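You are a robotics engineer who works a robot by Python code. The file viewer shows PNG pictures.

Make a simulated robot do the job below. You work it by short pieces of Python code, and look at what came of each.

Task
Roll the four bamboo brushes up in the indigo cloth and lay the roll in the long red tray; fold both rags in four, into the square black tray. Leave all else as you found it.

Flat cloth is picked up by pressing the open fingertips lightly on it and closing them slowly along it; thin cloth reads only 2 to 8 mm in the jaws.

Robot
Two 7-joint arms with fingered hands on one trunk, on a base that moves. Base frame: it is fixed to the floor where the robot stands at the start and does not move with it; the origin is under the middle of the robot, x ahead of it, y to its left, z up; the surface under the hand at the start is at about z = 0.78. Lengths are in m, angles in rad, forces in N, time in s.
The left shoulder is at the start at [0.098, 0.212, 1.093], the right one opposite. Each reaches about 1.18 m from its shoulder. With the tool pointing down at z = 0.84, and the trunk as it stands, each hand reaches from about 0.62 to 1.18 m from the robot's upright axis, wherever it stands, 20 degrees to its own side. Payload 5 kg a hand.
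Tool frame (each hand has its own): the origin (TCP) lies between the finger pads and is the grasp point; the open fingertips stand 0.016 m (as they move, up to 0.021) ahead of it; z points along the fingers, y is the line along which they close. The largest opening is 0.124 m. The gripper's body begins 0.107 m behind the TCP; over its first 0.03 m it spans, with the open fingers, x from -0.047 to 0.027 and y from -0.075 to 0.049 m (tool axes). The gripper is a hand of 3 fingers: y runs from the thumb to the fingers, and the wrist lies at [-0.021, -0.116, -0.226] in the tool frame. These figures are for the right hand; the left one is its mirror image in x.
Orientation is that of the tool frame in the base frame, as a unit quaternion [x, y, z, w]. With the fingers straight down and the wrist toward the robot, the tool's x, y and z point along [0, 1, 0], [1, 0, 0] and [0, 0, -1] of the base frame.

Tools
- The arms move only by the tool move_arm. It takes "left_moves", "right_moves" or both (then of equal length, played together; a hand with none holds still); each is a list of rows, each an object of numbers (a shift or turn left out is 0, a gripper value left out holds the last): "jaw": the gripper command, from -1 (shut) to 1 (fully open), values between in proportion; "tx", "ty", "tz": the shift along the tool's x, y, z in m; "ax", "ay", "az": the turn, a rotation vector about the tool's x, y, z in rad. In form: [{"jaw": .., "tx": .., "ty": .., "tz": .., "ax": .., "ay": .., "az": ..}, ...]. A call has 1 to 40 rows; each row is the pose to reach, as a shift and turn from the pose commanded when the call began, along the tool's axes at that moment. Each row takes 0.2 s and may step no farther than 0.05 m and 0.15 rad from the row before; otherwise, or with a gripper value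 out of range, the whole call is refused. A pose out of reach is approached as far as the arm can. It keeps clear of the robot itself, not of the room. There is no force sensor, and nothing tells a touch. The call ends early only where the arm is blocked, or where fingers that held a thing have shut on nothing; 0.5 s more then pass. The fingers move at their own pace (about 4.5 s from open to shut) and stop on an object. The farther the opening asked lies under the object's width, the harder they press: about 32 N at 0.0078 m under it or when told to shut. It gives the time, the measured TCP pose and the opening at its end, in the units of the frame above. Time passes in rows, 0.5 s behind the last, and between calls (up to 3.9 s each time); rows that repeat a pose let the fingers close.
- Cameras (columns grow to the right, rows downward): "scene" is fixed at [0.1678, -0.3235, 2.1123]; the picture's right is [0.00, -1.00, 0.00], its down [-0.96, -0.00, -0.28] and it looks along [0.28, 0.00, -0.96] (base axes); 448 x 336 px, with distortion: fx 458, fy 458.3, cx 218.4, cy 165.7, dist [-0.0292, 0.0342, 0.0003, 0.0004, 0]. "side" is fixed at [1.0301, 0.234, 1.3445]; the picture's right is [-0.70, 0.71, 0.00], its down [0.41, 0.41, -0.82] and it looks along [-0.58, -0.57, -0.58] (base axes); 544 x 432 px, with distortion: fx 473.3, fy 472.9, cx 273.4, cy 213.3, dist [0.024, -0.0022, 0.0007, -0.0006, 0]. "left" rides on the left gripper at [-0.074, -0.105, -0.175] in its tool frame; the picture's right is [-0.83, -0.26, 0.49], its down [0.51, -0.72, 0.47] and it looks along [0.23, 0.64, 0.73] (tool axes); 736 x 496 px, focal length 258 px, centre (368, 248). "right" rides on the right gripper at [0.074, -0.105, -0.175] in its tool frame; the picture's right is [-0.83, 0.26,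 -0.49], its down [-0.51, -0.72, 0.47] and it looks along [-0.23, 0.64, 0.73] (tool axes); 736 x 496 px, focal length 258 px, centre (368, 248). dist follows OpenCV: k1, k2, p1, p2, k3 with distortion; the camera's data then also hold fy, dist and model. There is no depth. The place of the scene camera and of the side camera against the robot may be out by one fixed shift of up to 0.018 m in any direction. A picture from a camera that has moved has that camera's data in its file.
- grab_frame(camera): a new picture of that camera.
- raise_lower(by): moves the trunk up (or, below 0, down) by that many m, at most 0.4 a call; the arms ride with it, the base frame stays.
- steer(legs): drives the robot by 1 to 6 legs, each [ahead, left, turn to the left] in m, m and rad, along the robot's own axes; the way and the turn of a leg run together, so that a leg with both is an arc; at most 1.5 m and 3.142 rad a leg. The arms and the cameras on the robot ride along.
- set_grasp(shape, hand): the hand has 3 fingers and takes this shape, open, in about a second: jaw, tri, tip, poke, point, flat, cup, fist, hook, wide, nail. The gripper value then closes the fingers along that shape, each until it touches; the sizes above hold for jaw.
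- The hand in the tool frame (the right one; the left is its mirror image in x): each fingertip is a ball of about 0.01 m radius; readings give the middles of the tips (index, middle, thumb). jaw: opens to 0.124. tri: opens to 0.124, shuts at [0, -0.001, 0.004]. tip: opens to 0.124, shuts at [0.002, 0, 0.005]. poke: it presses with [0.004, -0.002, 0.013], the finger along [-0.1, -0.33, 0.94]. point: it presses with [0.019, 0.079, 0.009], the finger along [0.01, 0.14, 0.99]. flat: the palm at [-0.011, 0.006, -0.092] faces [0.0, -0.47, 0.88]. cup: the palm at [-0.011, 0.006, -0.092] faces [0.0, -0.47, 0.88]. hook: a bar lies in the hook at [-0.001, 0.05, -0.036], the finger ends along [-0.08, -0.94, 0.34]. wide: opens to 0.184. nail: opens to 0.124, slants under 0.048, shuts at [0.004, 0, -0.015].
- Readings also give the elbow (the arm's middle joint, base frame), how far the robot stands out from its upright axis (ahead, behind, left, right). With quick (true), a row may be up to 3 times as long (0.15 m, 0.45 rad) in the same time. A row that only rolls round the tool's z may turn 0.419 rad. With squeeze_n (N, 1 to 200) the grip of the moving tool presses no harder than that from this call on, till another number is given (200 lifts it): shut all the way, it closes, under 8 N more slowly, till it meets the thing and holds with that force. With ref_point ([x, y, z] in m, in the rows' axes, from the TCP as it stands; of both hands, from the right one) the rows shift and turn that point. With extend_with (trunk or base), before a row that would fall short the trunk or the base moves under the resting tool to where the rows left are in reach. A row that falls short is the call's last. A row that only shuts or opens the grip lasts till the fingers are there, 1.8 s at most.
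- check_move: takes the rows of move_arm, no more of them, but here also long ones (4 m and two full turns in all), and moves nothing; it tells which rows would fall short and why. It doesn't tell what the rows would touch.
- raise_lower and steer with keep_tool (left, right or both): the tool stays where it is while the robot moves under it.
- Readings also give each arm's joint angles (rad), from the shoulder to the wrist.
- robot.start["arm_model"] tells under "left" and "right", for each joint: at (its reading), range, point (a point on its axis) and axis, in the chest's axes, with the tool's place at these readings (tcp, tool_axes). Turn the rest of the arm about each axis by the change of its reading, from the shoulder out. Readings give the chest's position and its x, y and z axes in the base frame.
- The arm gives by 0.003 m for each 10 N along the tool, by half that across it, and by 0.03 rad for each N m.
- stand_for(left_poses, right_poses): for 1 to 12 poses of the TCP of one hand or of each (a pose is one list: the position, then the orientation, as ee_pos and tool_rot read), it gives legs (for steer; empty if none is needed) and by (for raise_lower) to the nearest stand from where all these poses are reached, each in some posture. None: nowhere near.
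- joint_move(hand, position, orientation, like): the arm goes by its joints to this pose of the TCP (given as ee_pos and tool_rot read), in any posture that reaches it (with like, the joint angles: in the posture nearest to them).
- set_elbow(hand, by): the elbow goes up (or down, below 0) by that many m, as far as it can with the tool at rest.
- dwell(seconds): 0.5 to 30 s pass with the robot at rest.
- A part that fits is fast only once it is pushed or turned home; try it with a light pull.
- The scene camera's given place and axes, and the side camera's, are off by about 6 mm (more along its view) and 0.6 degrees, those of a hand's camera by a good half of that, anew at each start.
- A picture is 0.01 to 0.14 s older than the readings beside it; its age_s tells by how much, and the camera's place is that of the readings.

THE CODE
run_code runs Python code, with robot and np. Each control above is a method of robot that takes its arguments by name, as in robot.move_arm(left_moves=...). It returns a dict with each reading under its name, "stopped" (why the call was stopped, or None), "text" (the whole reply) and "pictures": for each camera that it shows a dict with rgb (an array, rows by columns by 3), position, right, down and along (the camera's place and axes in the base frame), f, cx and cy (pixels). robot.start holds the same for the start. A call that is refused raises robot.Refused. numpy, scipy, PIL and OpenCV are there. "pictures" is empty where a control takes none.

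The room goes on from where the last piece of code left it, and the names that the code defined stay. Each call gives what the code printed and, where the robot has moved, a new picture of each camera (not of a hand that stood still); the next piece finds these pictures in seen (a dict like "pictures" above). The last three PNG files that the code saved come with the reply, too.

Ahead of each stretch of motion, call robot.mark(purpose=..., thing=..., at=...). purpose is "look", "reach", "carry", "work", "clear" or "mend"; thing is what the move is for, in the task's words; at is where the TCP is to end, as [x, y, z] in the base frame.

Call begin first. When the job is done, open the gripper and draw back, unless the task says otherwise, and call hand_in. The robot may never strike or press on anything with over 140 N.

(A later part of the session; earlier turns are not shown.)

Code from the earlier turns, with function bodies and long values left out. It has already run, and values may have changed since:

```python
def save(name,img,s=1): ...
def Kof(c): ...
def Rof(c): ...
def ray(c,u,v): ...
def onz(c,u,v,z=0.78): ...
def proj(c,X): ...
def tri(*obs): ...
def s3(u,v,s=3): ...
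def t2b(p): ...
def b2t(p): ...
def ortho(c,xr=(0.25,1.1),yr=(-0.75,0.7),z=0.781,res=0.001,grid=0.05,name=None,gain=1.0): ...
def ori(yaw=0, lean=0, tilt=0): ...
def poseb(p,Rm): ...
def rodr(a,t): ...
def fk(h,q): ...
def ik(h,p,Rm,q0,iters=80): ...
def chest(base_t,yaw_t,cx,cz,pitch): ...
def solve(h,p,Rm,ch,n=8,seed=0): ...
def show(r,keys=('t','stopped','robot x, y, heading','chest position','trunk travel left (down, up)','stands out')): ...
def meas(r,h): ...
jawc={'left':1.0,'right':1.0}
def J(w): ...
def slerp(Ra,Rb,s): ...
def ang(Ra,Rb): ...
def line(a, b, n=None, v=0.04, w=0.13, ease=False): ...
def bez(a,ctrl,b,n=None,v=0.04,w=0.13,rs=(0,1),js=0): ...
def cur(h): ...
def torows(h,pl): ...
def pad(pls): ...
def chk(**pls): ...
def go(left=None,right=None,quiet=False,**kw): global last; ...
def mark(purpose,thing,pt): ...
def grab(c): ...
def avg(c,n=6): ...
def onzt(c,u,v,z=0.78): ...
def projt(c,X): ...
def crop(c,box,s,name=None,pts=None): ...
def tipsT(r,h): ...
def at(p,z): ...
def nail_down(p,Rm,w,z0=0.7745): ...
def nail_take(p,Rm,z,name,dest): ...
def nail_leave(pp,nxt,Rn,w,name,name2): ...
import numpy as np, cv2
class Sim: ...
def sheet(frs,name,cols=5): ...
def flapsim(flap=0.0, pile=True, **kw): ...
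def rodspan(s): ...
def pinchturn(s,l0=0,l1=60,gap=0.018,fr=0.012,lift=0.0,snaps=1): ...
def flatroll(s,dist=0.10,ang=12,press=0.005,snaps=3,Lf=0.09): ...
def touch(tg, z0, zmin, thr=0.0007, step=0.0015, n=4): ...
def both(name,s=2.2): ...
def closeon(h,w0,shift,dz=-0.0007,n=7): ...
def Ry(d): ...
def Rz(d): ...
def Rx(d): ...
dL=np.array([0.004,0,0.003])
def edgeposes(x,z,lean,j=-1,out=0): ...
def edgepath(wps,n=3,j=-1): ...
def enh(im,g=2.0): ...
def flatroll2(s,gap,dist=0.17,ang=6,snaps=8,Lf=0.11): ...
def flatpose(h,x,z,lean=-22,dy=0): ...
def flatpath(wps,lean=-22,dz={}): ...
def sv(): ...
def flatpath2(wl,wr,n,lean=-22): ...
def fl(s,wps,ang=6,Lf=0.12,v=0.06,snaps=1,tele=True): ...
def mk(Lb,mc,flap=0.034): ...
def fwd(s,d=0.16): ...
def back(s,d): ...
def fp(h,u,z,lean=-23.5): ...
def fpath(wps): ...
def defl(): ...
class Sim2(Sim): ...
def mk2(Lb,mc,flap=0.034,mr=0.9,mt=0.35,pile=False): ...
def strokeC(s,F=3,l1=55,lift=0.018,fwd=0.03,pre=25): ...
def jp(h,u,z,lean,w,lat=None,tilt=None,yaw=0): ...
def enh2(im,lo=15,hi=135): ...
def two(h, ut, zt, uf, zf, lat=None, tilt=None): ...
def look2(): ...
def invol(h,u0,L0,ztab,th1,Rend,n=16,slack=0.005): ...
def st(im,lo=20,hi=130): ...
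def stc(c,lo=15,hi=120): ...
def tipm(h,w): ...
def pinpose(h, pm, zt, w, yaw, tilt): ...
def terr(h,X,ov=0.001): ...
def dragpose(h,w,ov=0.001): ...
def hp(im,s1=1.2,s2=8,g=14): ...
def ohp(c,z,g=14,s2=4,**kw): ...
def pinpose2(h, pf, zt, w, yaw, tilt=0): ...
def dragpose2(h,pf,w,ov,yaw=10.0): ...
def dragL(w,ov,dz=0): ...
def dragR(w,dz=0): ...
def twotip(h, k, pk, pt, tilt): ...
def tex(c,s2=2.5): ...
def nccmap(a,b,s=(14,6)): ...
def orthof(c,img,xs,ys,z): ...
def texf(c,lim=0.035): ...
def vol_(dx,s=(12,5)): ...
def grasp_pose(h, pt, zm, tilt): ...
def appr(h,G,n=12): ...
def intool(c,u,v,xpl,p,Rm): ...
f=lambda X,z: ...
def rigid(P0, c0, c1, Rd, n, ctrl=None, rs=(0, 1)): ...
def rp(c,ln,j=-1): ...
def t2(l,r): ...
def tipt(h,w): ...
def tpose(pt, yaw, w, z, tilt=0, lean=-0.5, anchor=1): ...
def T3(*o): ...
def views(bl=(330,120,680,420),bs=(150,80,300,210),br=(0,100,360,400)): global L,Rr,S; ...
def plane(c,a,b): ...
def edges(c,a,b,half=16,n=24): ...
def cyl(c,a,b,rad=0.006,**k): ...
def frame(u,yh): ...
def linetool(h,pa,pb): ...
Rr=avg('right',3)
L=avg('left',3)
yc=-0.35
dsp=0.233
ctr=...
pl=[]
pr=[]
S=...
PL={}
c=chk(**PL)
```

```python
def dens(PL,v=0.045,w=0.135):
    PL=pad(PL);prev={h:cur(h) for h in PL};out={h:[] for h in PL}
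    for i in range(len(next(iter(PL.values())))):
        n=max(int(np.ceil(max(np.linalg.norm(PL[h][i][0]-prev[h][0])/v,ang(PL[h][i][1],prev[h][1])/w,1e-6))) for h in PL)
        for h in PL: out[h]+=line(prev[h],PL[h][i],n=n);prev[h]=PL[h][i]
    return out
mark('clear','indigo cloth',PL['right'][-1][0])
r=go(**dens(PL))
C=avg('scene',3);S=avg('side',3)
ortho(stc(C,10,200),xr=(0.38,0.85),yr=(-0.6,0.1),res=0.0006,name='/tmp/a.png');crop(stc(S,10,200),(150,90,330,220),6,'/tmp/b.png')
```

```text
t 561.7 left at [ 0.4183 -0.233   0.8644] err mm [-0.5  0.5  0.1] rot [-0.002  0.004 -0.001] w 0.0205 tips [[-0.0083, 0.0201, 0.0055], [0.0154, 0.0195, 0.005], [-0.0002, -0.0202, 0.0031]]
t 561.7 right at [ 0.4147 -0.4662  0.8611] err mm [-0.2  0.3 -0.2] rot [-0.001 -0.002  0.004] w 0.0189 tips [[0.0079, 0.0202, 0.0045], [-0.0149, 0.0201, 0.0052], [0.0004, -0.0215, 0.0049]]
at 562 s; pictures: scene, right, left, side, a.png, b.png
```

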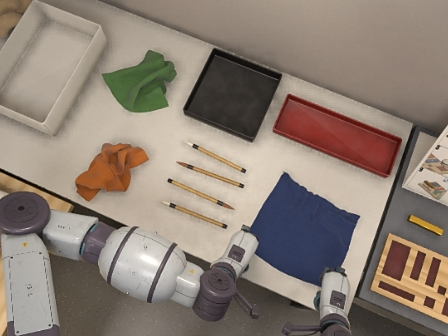

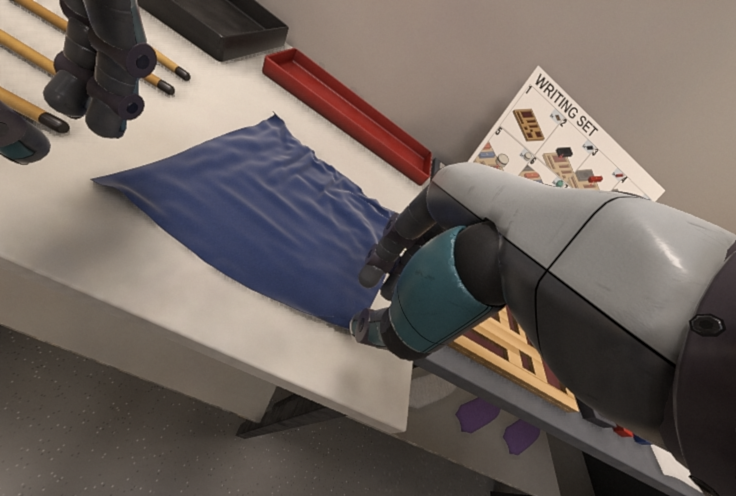

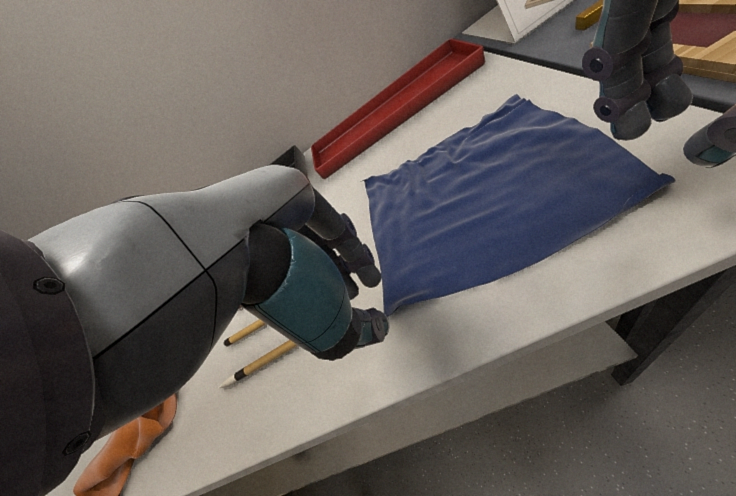

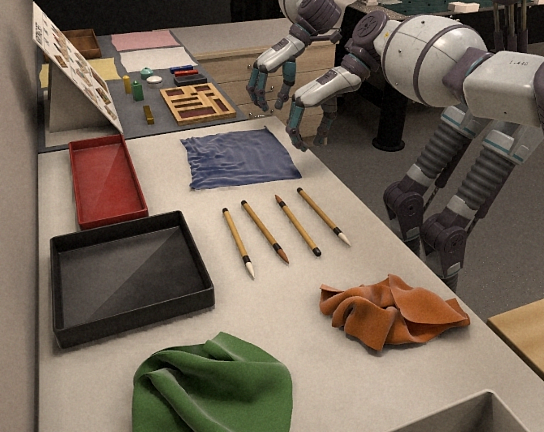

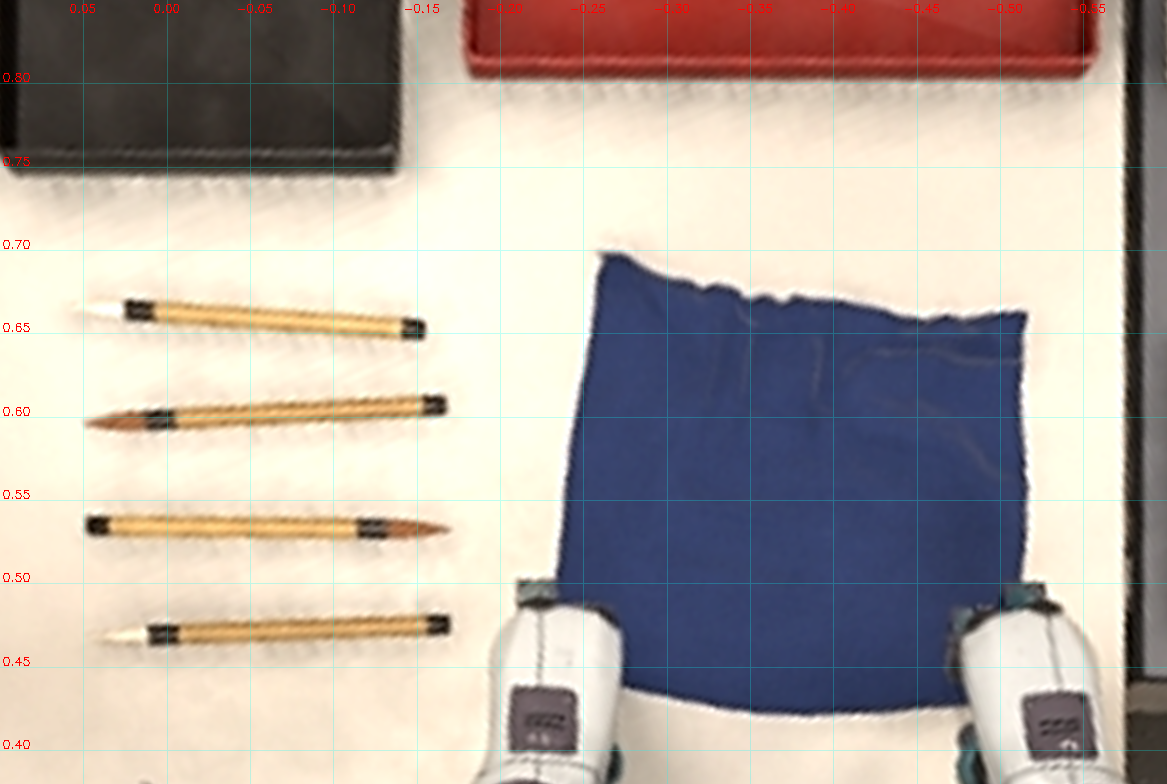

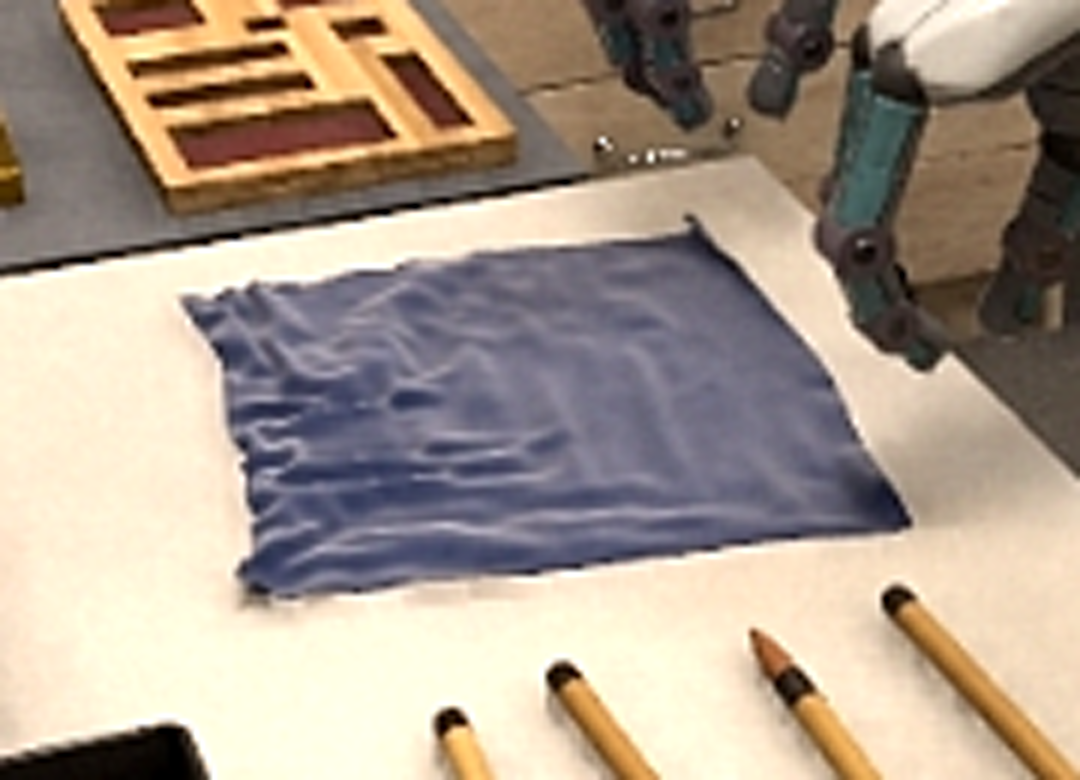

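```python
def brushpose(pt,yaw,z,w,h='left'):
    Rm=ori(yaw,-1.5);o=Rm@np.array([-0.004 if h=='left' else 0.004,-0.001,0]);return (np.array([pt[0]-o[0],pt[1]-o[1],z]),Rm,J(w) if w>0 else -1)
BR={'A':((0.652,-0.155),(0.666,0.058)),'D':((0.607,-0.168),(0.596,0.049)),'B':((0.535,0.048),(0.532,-0.171)),'C':((0.475,-0.171),(0.468,0.045))}
def bgeo(k,off=(-0.003,0.005)):
    b,t=map(np.array,BR[k]);u=(t-b)/np.linalg.norm(t-b);v=u*np.sign(u[1]);return b+u*0.105+off,np.degrees(np.arctan2(-v[0],v[1]))
g,yw=bgeo('A');print(g,yw)
mark('reach','bamboo brush',(g[0],g[1],0.7785))
r=robot.set_grasp(shape='nail',hand='left');last=r;jawc['left']=1.0
H=brushpose(g,yw,0.825,0.024)
pl=bez(cur('left'),[(0.45,-0.2,0.90),(0.62,-0.07,0.90)],H,n=15)
pr=bez(cur('right'),[(0.47,-0.56,0.92)],(np.array([0.60,-0.625,0.93]),ori(0,-1.5),J(0.045)),n=15)
r=go(left=pl,right=pr)
L=avg('left',2)
ortho(stc(L,10,200),xr=(0.42,0.72),yr=(-0.22,0.1),z=0.788,res=0.0004,grid=0.02,name='/tmp/a.png');print(tipsT(r,'left'))
```

```text
[ 0.6559 -0.0452] -3.760510705756944
t 566.3 left at [ 0.657  -0.0405  0.8248] err mm [-0.1  0.8 -0.2] rot [-0.004  0.001 -0.003] w 0.025 tips [[-0.0055, 0.0216, -0.0154], [0.013, -0.0037, -0.0554], [-0.0028, -0.0234, -0.0161]]
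t 566.3 right at [ 0.6001 -0.6245  0.9311] err mm [0.1 0.5 1.1] rot [-0.005  0.001 -0.   ] w 0.0421 tips [[0.0077, 0.0317, 0.0053], [-0.0156, 0.032, 0.0044], [0.0002, -0.0328, 0.0041]]
[[ 0.6778 -0.0474  0.8408]
 [ 0.6528 -0.027   0.88  ]
 [ 0.6331 -0.0416  0.8403]]
at 566 s; pictures: scene, right, left, side, a.png
```

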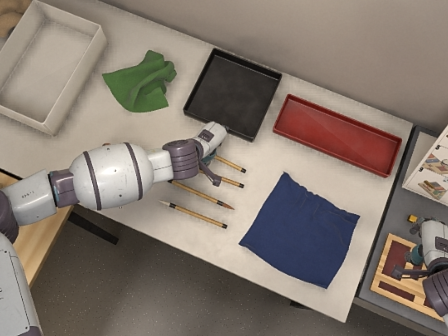

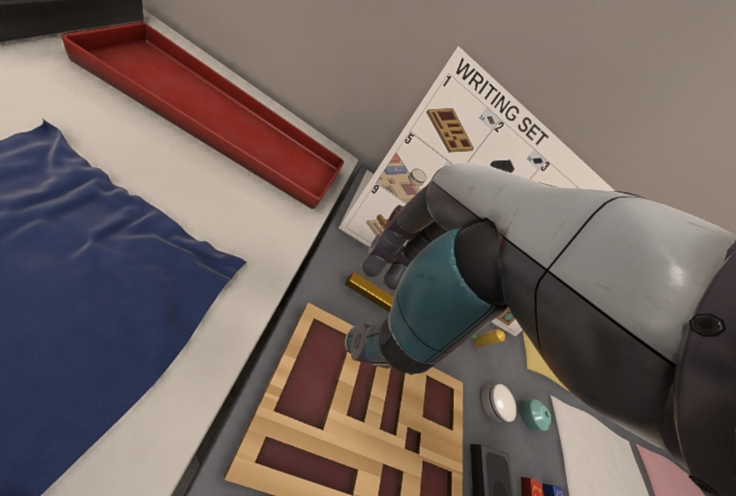

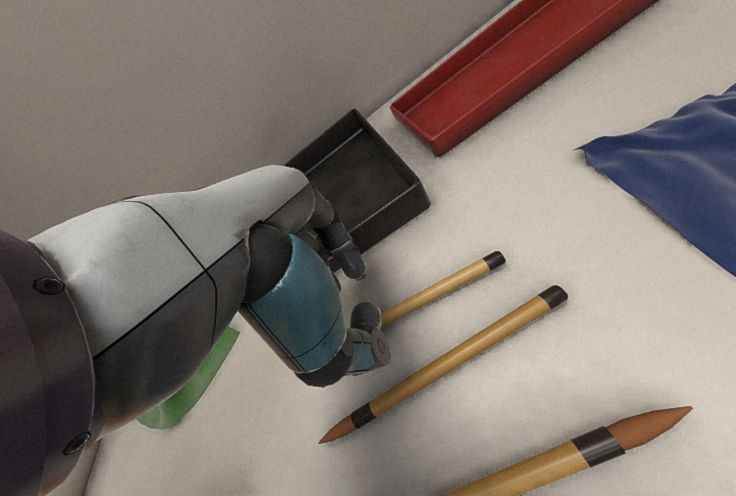

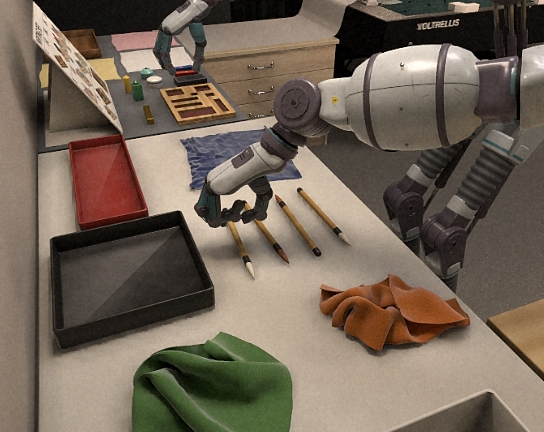

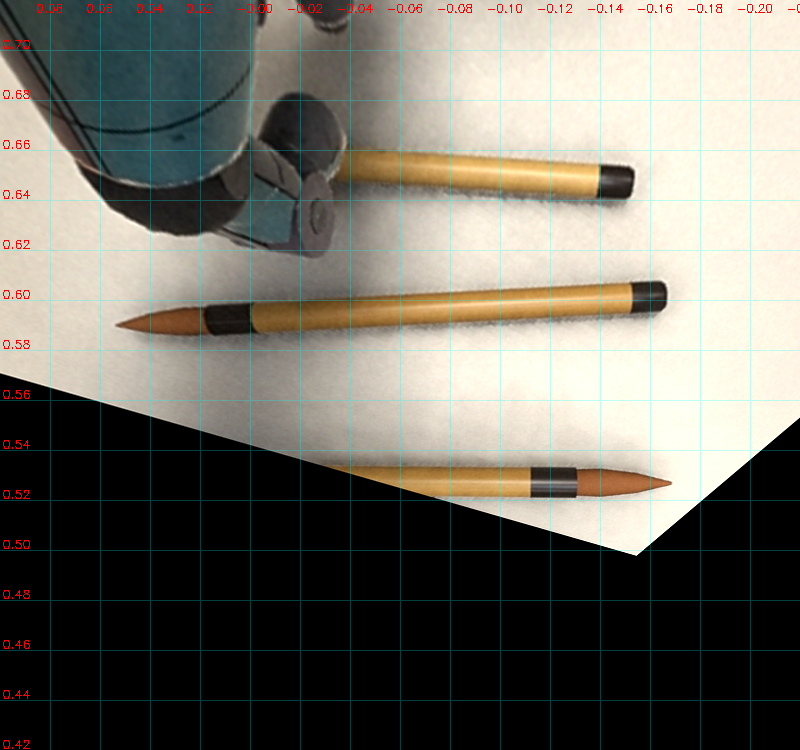

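```python
OFF=(-0.0045,0.003)
def pickb(k,first=False):
    g,yw=bgeo(k,OFF);G=brushpose(g,yw,0.7785,0.024)
    mark('reach','bamboo brush',G[0])
    if first: pl=line(cur('left'),G,n=6,ease=True)
    else:
        p=cur('left')[0];pl=bez(cur('left'),[at(p,0.865),at(G[0],0.885),at(G[0],0.83)],G,n=17)
    r=go(left=pl+[(G[0],G[1],-1)],squeeze_n=5)
    return r
def placeb(pt,z,yaw=-4.5):
    p,Rm,j=cur('left');Pp=brushpose(pt,yaw,z,0)
    mark('carry','bamboo brush',Pp[0])
    up=[(p+[0,0,0.008*i],Rm,-1) for i in (1,2,3)]
    pl=up+bez(up[-1],[at(p,0.86),at(Pp[0],0.87),at(Pp[0],0.83)],Pp,n=15)
    return go(left=pl)
r=pickb('A',True)
if 0.002<r['left_width']<0.012:
    r=placeb((0.584,-0.376),0.786)
    L=avg('left',2);Rr=avg('right',2)
    ortho(stc(Rr,10,170),xr=(0.42,0.72),yr=(-0.55,-0.2),z=0.788,res=0.0004,grid=0.02,name='/tmp/a.png')
```

```text
t 569.2 left at [ 0.6551 -0.0433  0.7784] err mm [-0.6 -0.  -0.1] rot [-0.004  0.001 -0.001] w 0.007 tips [[-0.006, 0.0117, -0.0147], [0.0128, -0.0052, -0.0621], [-0.0032, -0.016, -0.0162]]
t 573.4 left at [ 0.5851 -0.3716  0.7864] err mm [-0.2  0.5  0.4] rot [0.    0.003 0.003] w 0.0049 tips [[-0.0054, 0.0112, -0.014], [0.0135, -0.005, -0.0696], [-0.0027, -0.0158, -0.017]]
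at 573 s; pictures: scene, left, side, a.png
```

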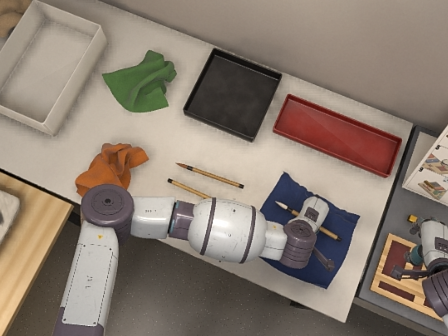

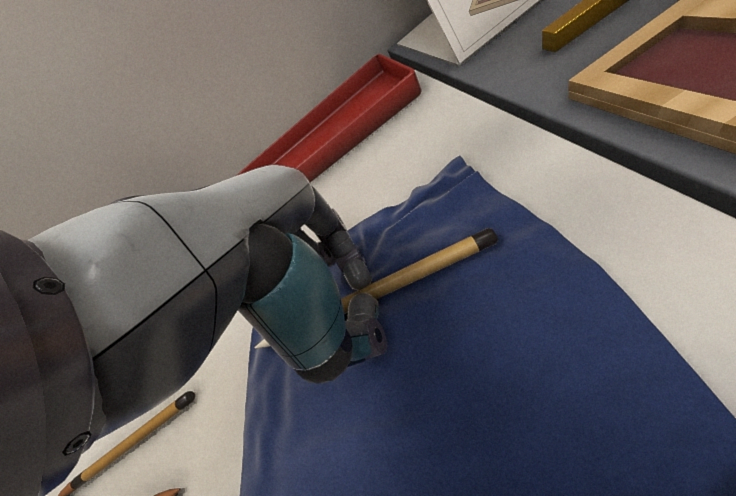

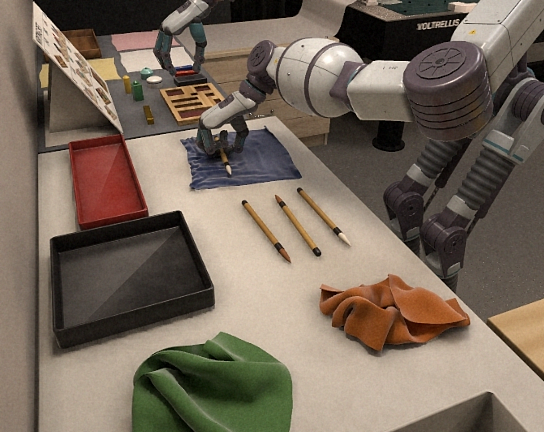

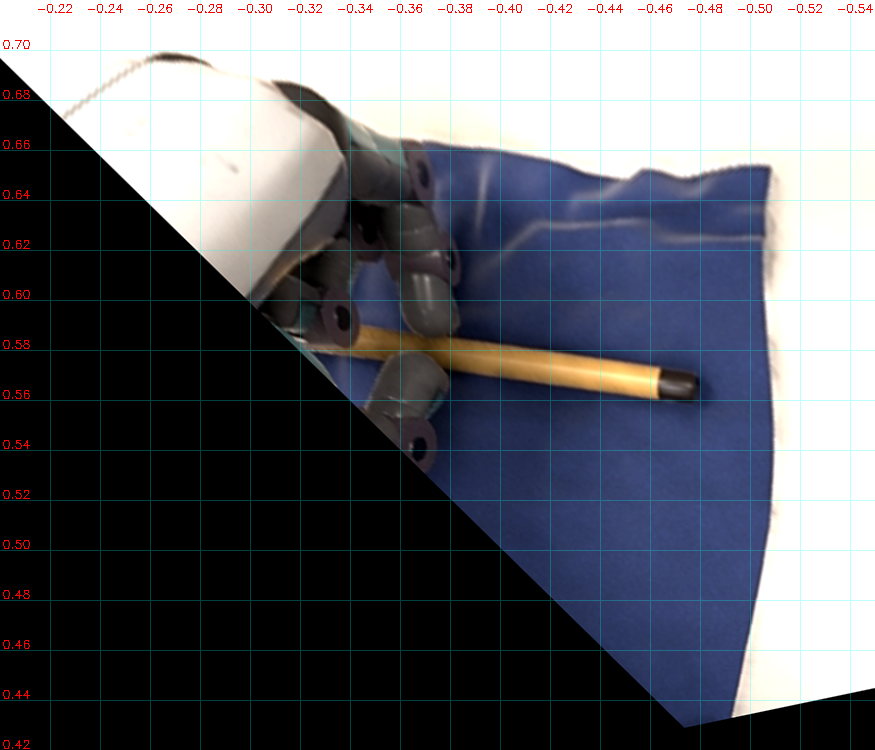

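```python
def release(pt=None,yaw=None,z=None):
    p,Rm,j=cur('left');pl=[]
    if pt is not None:
        Q=brushpose(pt,yaw,z,0);pl=line(cur('left'),Q,n=2);p,Rm=Q[0],Q[1]
    mark('clear','bamboo brush',p+[0,0,0.02])
    return go(left=pl+[(p,Rm,J(0.013))]*2+[(p,Rm,J(0.02)),(p+[0,0,0.003],Rm,J(0.024)),(p+[0,0,0.015],Rm,J(0.024))],quiet=True)
release((0.584,-0.376),-2,0.7855)
r=pickb('D')
if 0.002<r['left_width']<0.012:
    r=placeb((0.5695,-0.377),0.797,yaw=-2)
    L=avg('left',2);Rr=avg('right',2)
    ortho(stc(Rr,10,170),xr=(0.48,0.68),yr=(-0.55,-0.2),z=0.794,res=0.0004,grid=0.02,name='/tmp/a.png')
    ortho(stc(L,10,170),xr=(0.48,0.68),yr=(-0.55,-0.2),z=0.797,res=0.0004,grid=0.02,name='/tmp/b.png')
```

```text
t 581.5 left at [ 0.5974 -0.0556  0.7783] err mm [-0.6  0.5 -0.2] rot [0.    0.002 0.001] w 0.0075 tips [[-0.007, 0.0113, -0.0149], [0.0125, -0.0039, -0.0643], [-0.0032, -0.0167, -0.0167]]
t 585.7 left at [ 0.5707 -0.373   0.7964] err mm [ 0.1  0.  -0.6] rot [ 0.003 -0.002  0.002] w 0.0044 tips [[-0.0058, 0.0107, -0.0134], [0.0137, -0.0028, -0.0693], [-0.0029, -0.0148, -0.0168]]
at 586 s; pictures: scene, left, side, a.png, b.png
```

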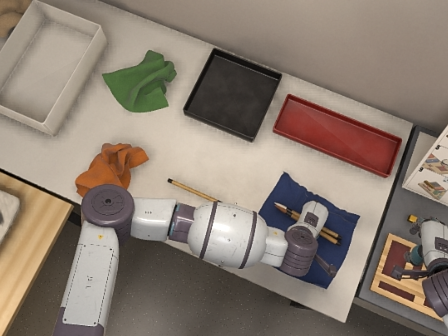

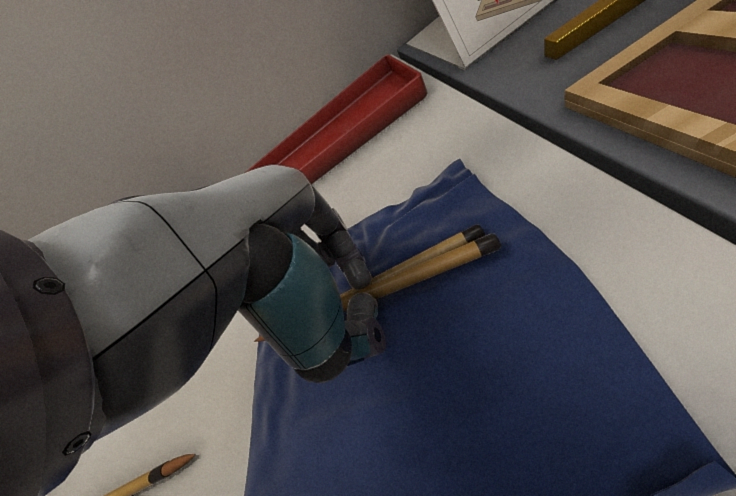

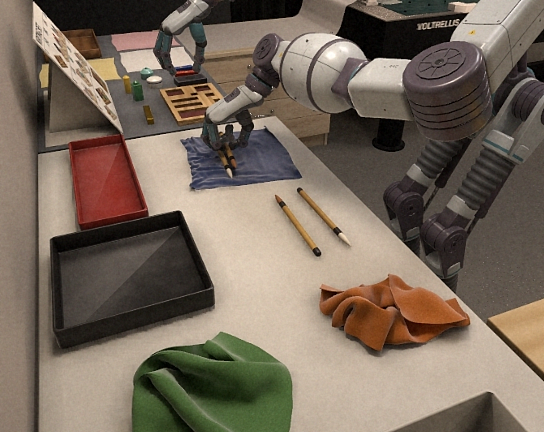

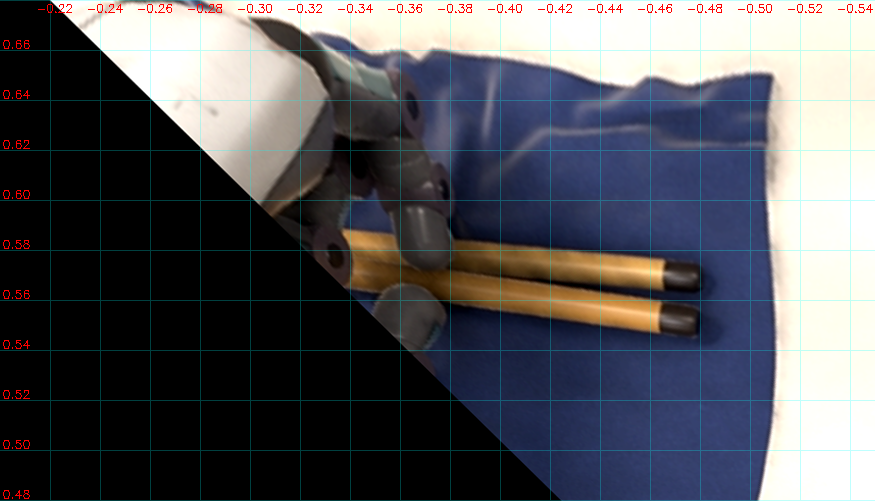

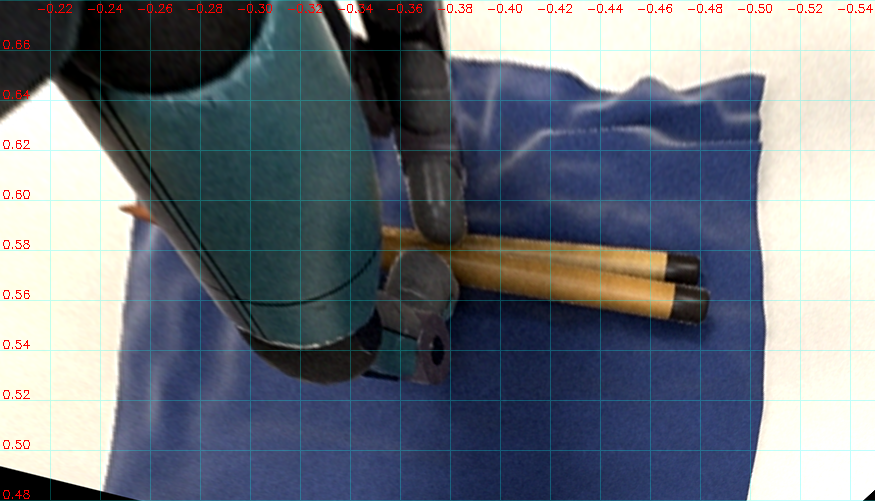

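```python
release((0.5705,-0.380),1.3,0.7945)
r=pickb('C')
if 0.002<r['left_width']<0.012:
    r=placeb((0.557,-0.380),0.797,yaw=0.5)
    L=avg('left',2);Rr=avg('right',2);C=avg('scene',2)
    ortho(stc(Rr,10,170),xr=(0.48,0.68),yr=(-0.55,-0.2),z=0.794,res=0.0004,grid=0.02,name='/tmp/a.png')
    ortho(stc(C,10,200),xr=(0.48,0.68),yr=(-0.55,-0.2),z=0.795,res=0.0004,grid=0.02,name='/tmp/b.png')
    crop(stc(grab('side'),10,200),(180,120,300,200),8,'/tmp/c.png')
```

```text
t 593.8 left at [ 0.4668 -0.0589  0.7788] err mm [-1.2  0.1  0.3] rot [-0.002  0.001  0.004] w 0.007 tips [[-0.0059, 0.0104, -0.0147], [0.0132, -0.0048, -0.0624], [-0.003, -0.0158, -0.0171]]
t 598.0 left at [ 0.5576 -0.3753  0.7968] err mm [-0.4  0.7 -0.2] rot [-0.002  0.001  0.003] w 0.006 tips [[-0.0059, 0.0104, -0.0147], [0.0136, -0.0038, -0.0679], [-0.0038, -0.0152, -0.0169]]
at 598 s; pictures: scene, left, side, a.png, b.png, c.png
```

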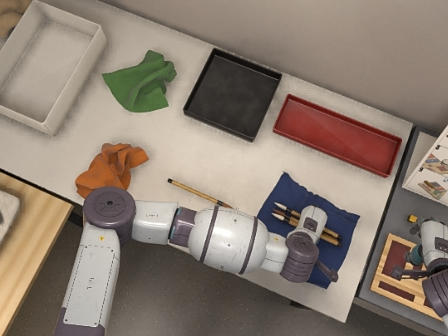

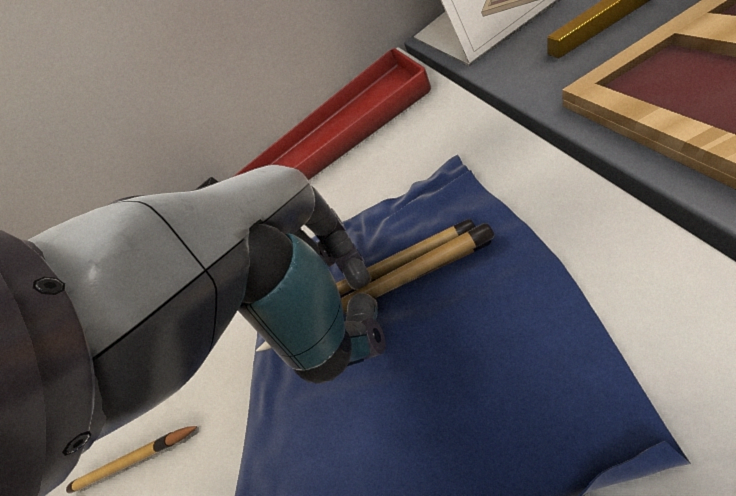

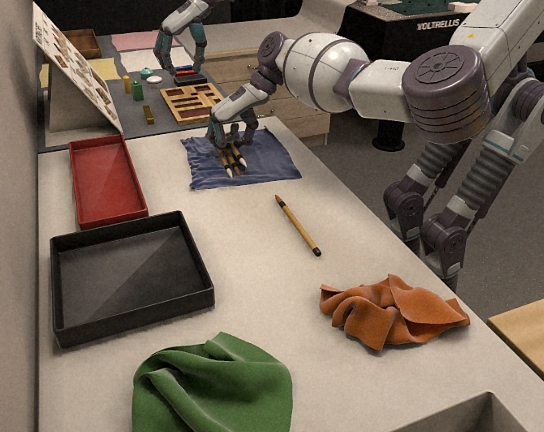

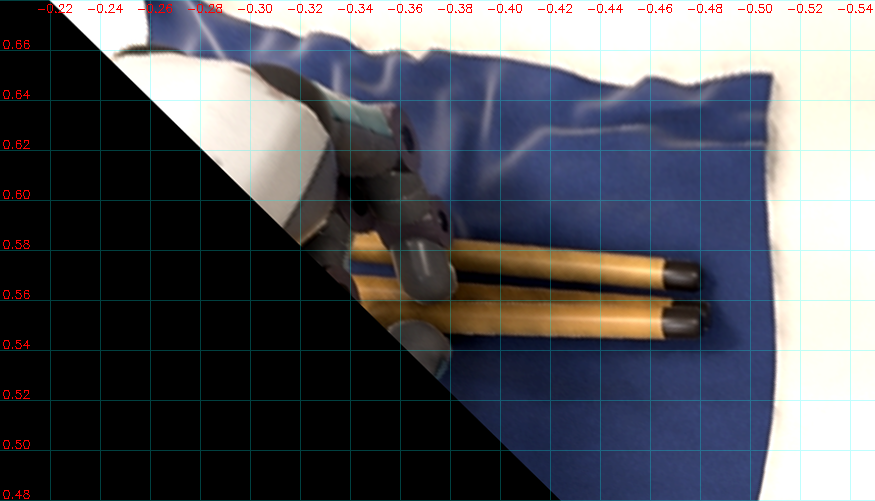

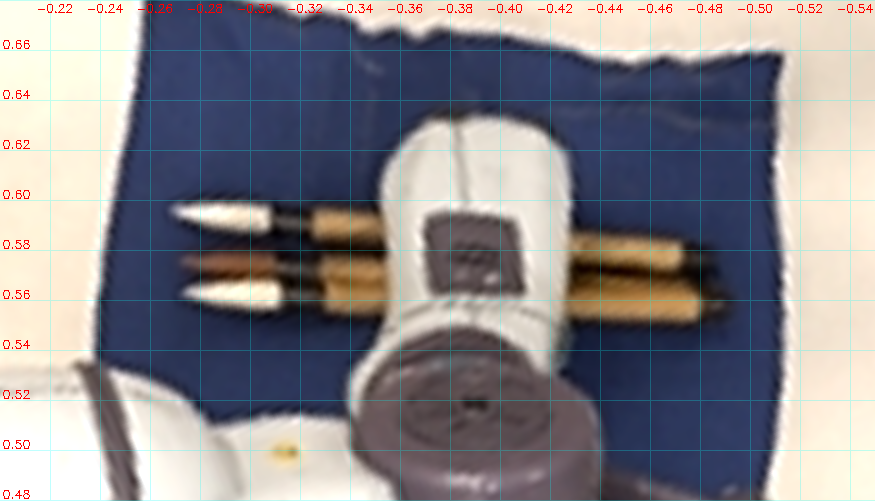

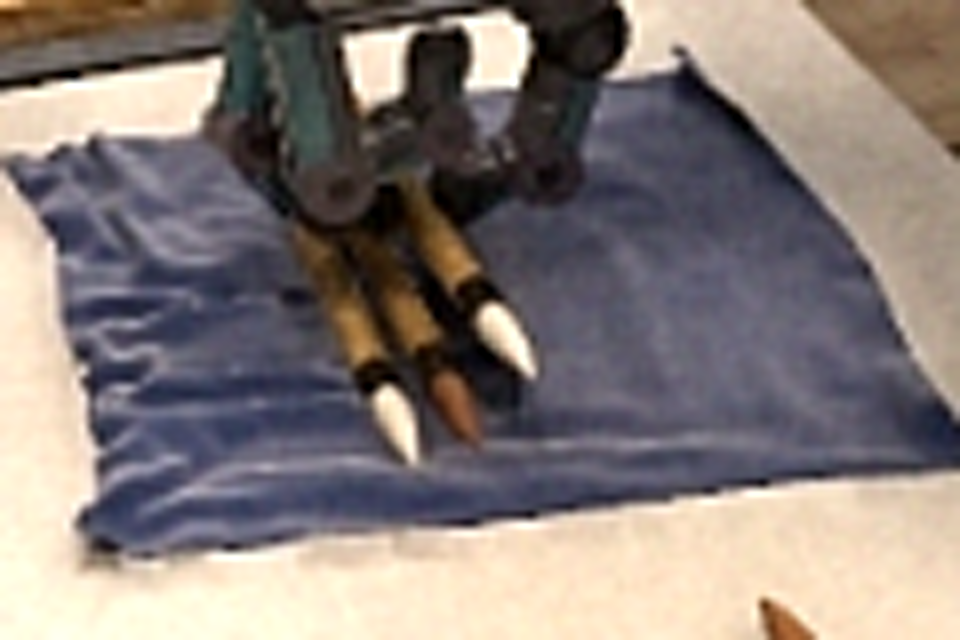

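```python
release((0.5530,-0.379),-2.3,0.7945)
r=pickb('B')
if 0.002<r['left_width']<0.012:
    r=placeb((0.562,-0.373),0.806,yaw=-1)
    L=avg('left',2);Rr=avg('right',2);C=avg('scene',2)
    ortho(stc(Rr,10,170),xr=(0.48,0.68),yr=(-0.55,-0.2),z=0.791,res=0.0004,grid=0.02,name='/tmp/a.png')
    ortho(stc(C,10,200),xr=(0.48,0.68),yr=(-0.55,-0.2),z=0.795,res=0.0004,grid=0.02,name='/tmp/b.png')
    crop(stc(grab('side'),10,200),(180,120,300,200),8,'/tmp/c.png')
```

```text
t 606.1 left at [ 0.5296 -0.0496  0.7782] err mm [-0.5  0.4 -0.3] rot [-0.001  0.003 -0.004] w 0.007 tips [[-0.0063, 0.0108, -0.0147], [0.0113, -0.0049, -0.0626], [-0.0032, -0.0175, -0.017]]
t 610.3 left at [ 0.5629 -0.3685  0.806 ] err mm [-0.2  0.6  0. ] rot [ 0.002 -0.001  0.003] w 0.0055 tips [[-0.0066, 0.0099, -0.0137], [0.0119, -0.0038, -0.068], [-0.0033, -0.0158, -0.0164]]
at 610 s; pictures: scene, left, side, a.png, b.png, c.png
```

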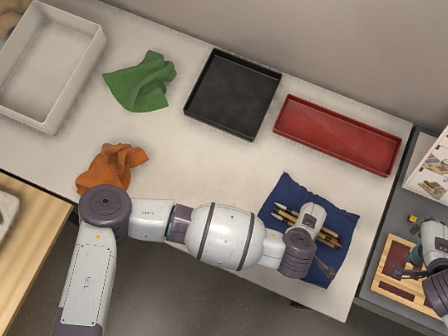

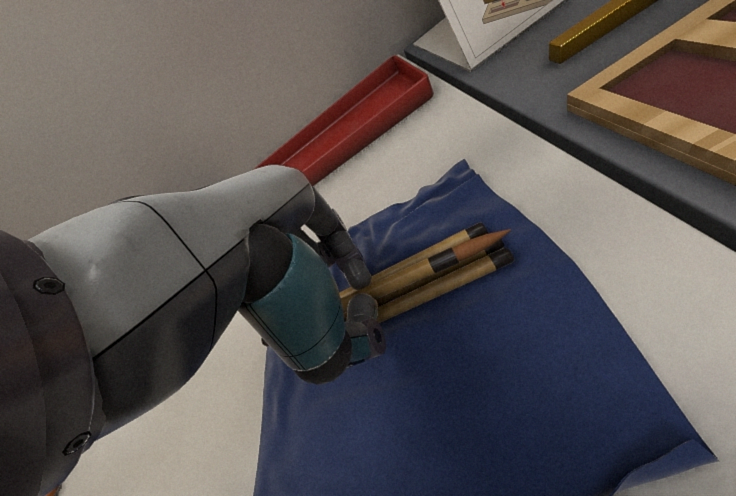

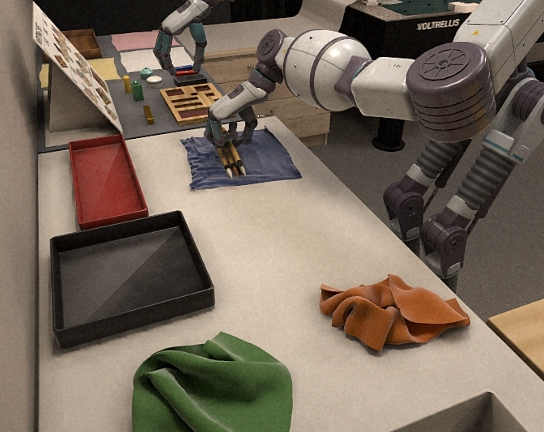

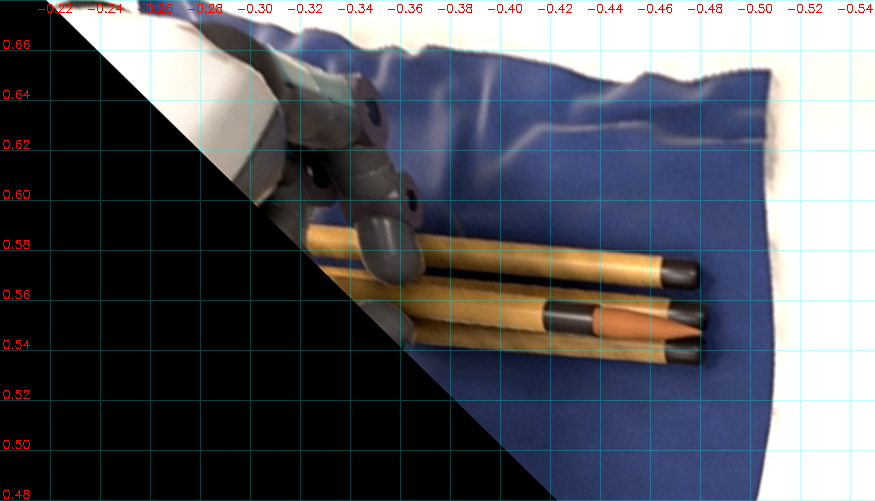

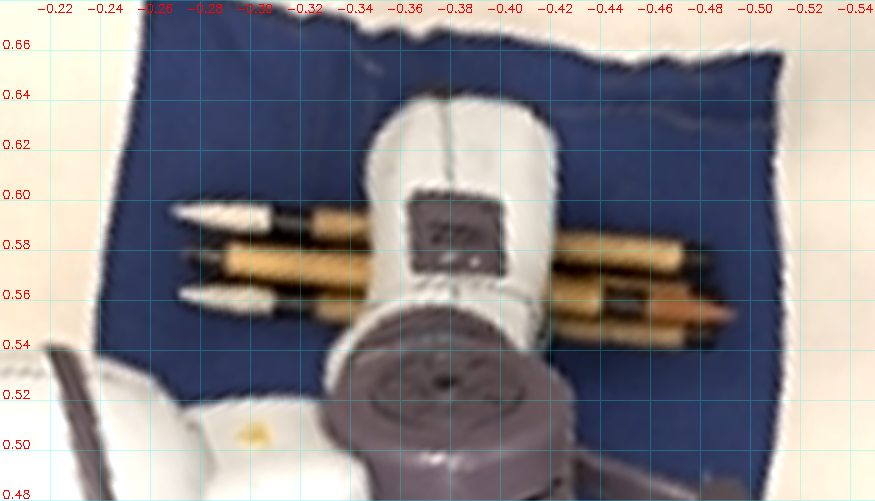

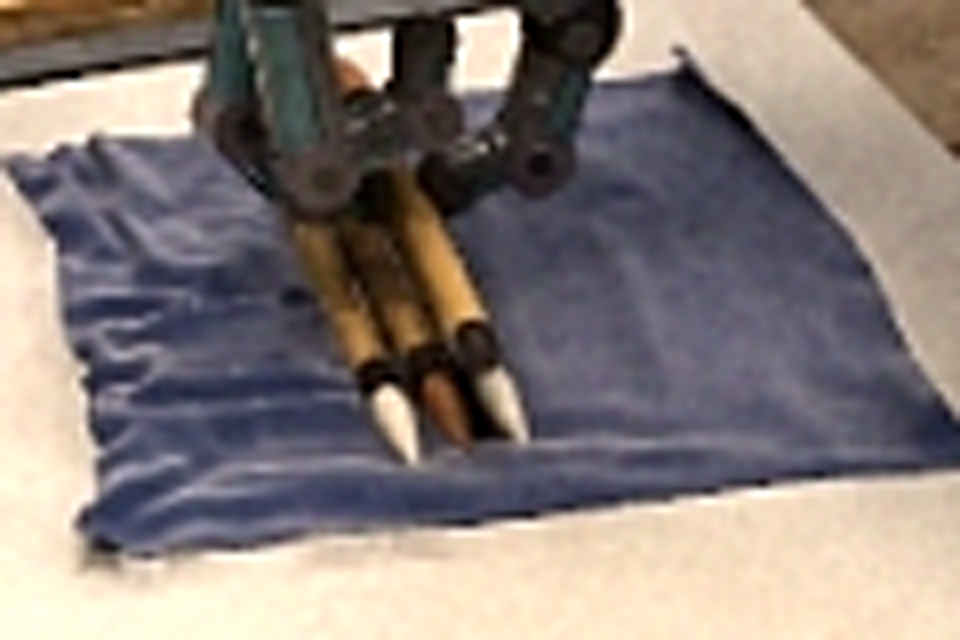

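```python
release((0.5598,-0.374),0.0,0.797)
Rr=avg('right',2);L=avg('left',2)
ortho(stc(Rr,10,170),xr=(0.48,0.72),yr=(-0.55,-0.2),z=0.791,res=0.0004,grid=0.02,name='/tmp/a.png')
crop(stc(avg('side',3),10,200),(170,120,310,200),8,'/tmp/c.png')
```

```text
at 613 s; pictures: scene, left, side, a.png, c.png
```

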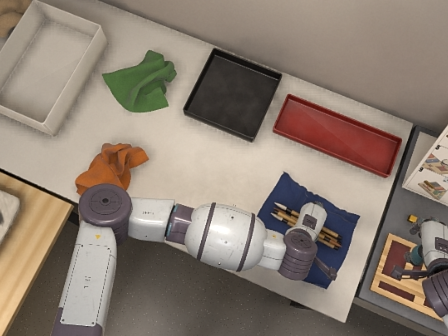

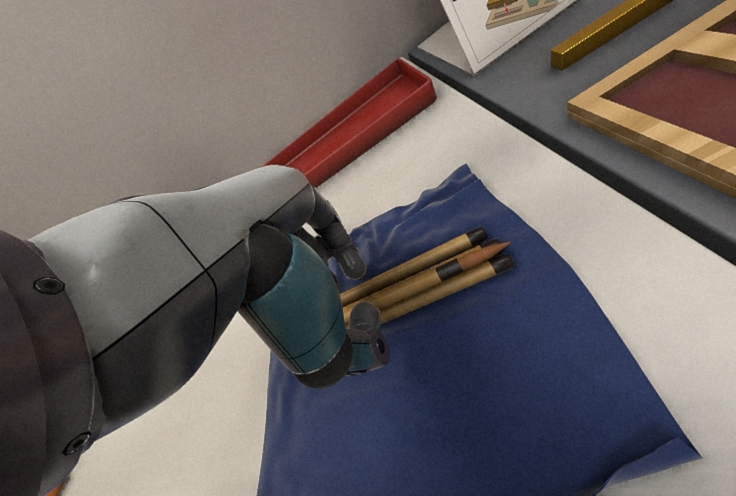

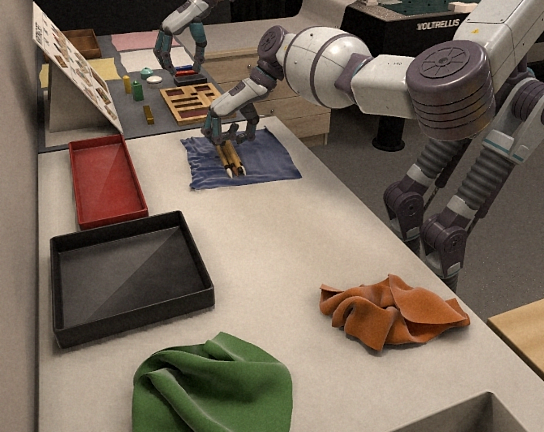

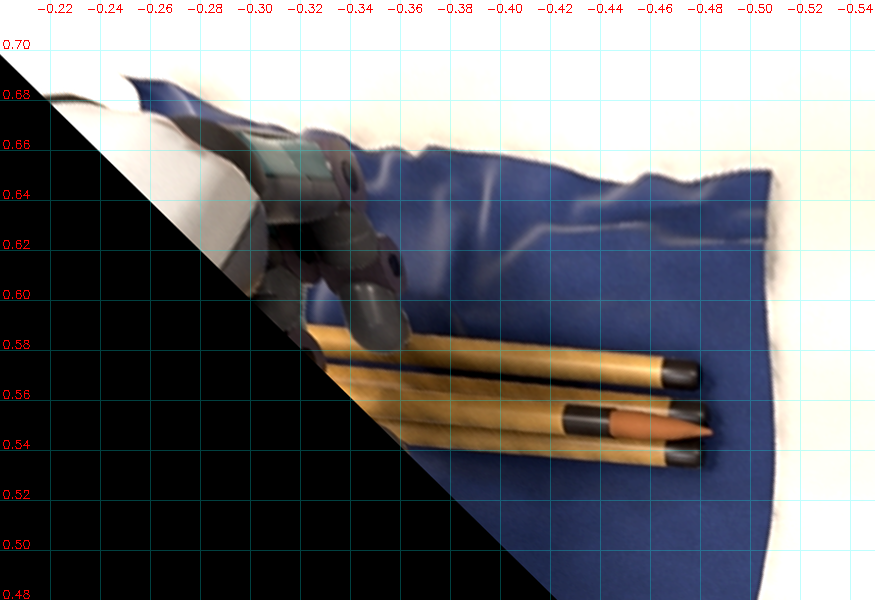

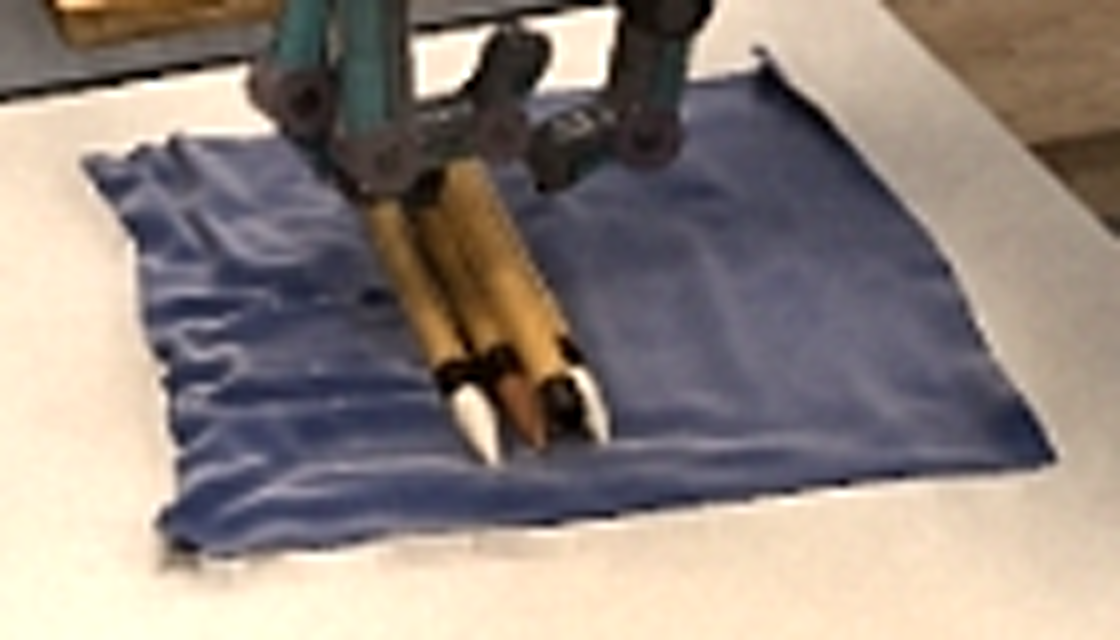

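```python
HL=(np.array([0.655,-0.272,0.845]),ori(-4,-1.5),J(0.034));HR=(np.array([0.618,-0.488,0.83]),ori(-4,-1.5),J(0.034))
mark('reach','indigo cloth',(0.618,-0.488,0.794))
pl=bez(cur('left'),[(0.57,-0.36,0.86),(0.64,-0.28,0.86)],HL,n=7)
r=go(left=pl,right=line(cur('right'),(np.array([0.61,-0.57,0.90]),ori(-2,-1.5),J(0.034)),n=7,ease=True),quiet=True)
r=robot.set_grasp(shape='jaw',hand='left');last=r;jawc['left']=1.0
HL2=(np.array([0.654,-0.272,0.83]),ori(-4,-1.5),J(0.034))
r=go(left=line(cur('left'),HL2,n=9,ease=True),right=bez(cur('right'),[(0.618,-0.50,0.88)],HR,n=9))
L=avg('left',3);Rr=avg('right',3);C=avg('scene',2)
a=ortho(stc(L,10,170),xr=(0.52,0.72),yr=(-0.54,-0.22),z=0.788,res=0.0003,grid=0.02,name='/tmp/a.png')
b=ortho(stc(Rr,10,170),xr=(0.52,0.72),yr=(-0.54,-0.22),z=0.785,res=0.0003,grid=0.02,name='/tmp/b.png')
print(tipsT(r,'left'),tipsT(r,'right'))
```

```text
t 618.7 left at [ 0.654  -0.2716  0.8301] err mm [0.  0.4 0.1] rot [0.002 0.002 0.003] w 0.0313 tips [[-0.0078, 0.0261, 0.0057], [0.0148, 0.0262, 0.0051], [0.0003, -0.0276, 0.004]]
t 618.7 right at [ 0.6173 -0.4876  0.8306] err mm [-0.7  0.4  0.6] rot [-0.001  0.001  0.003] w 0.0361 tips [[0.0079, 0.0268, 0.0046], [-0.0153, 0.0281, 0.0043], [0.0001, -0.0279, 0.0028]]
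[[ 0.6797 -0.2812  0.825 ]
 [ 0.6813 -0.2586  0.8257]
 [ 0.6266 -0.2695  0.8254]] [[ 0.6447 -0.4815  0.8267]
 [ 0.6444 -0.5048  0.827 ]
 [ 0.5896 -0.4857  0.8271]]
at 619 s; pictures: scene, right, left, side, a.png, b.png
```

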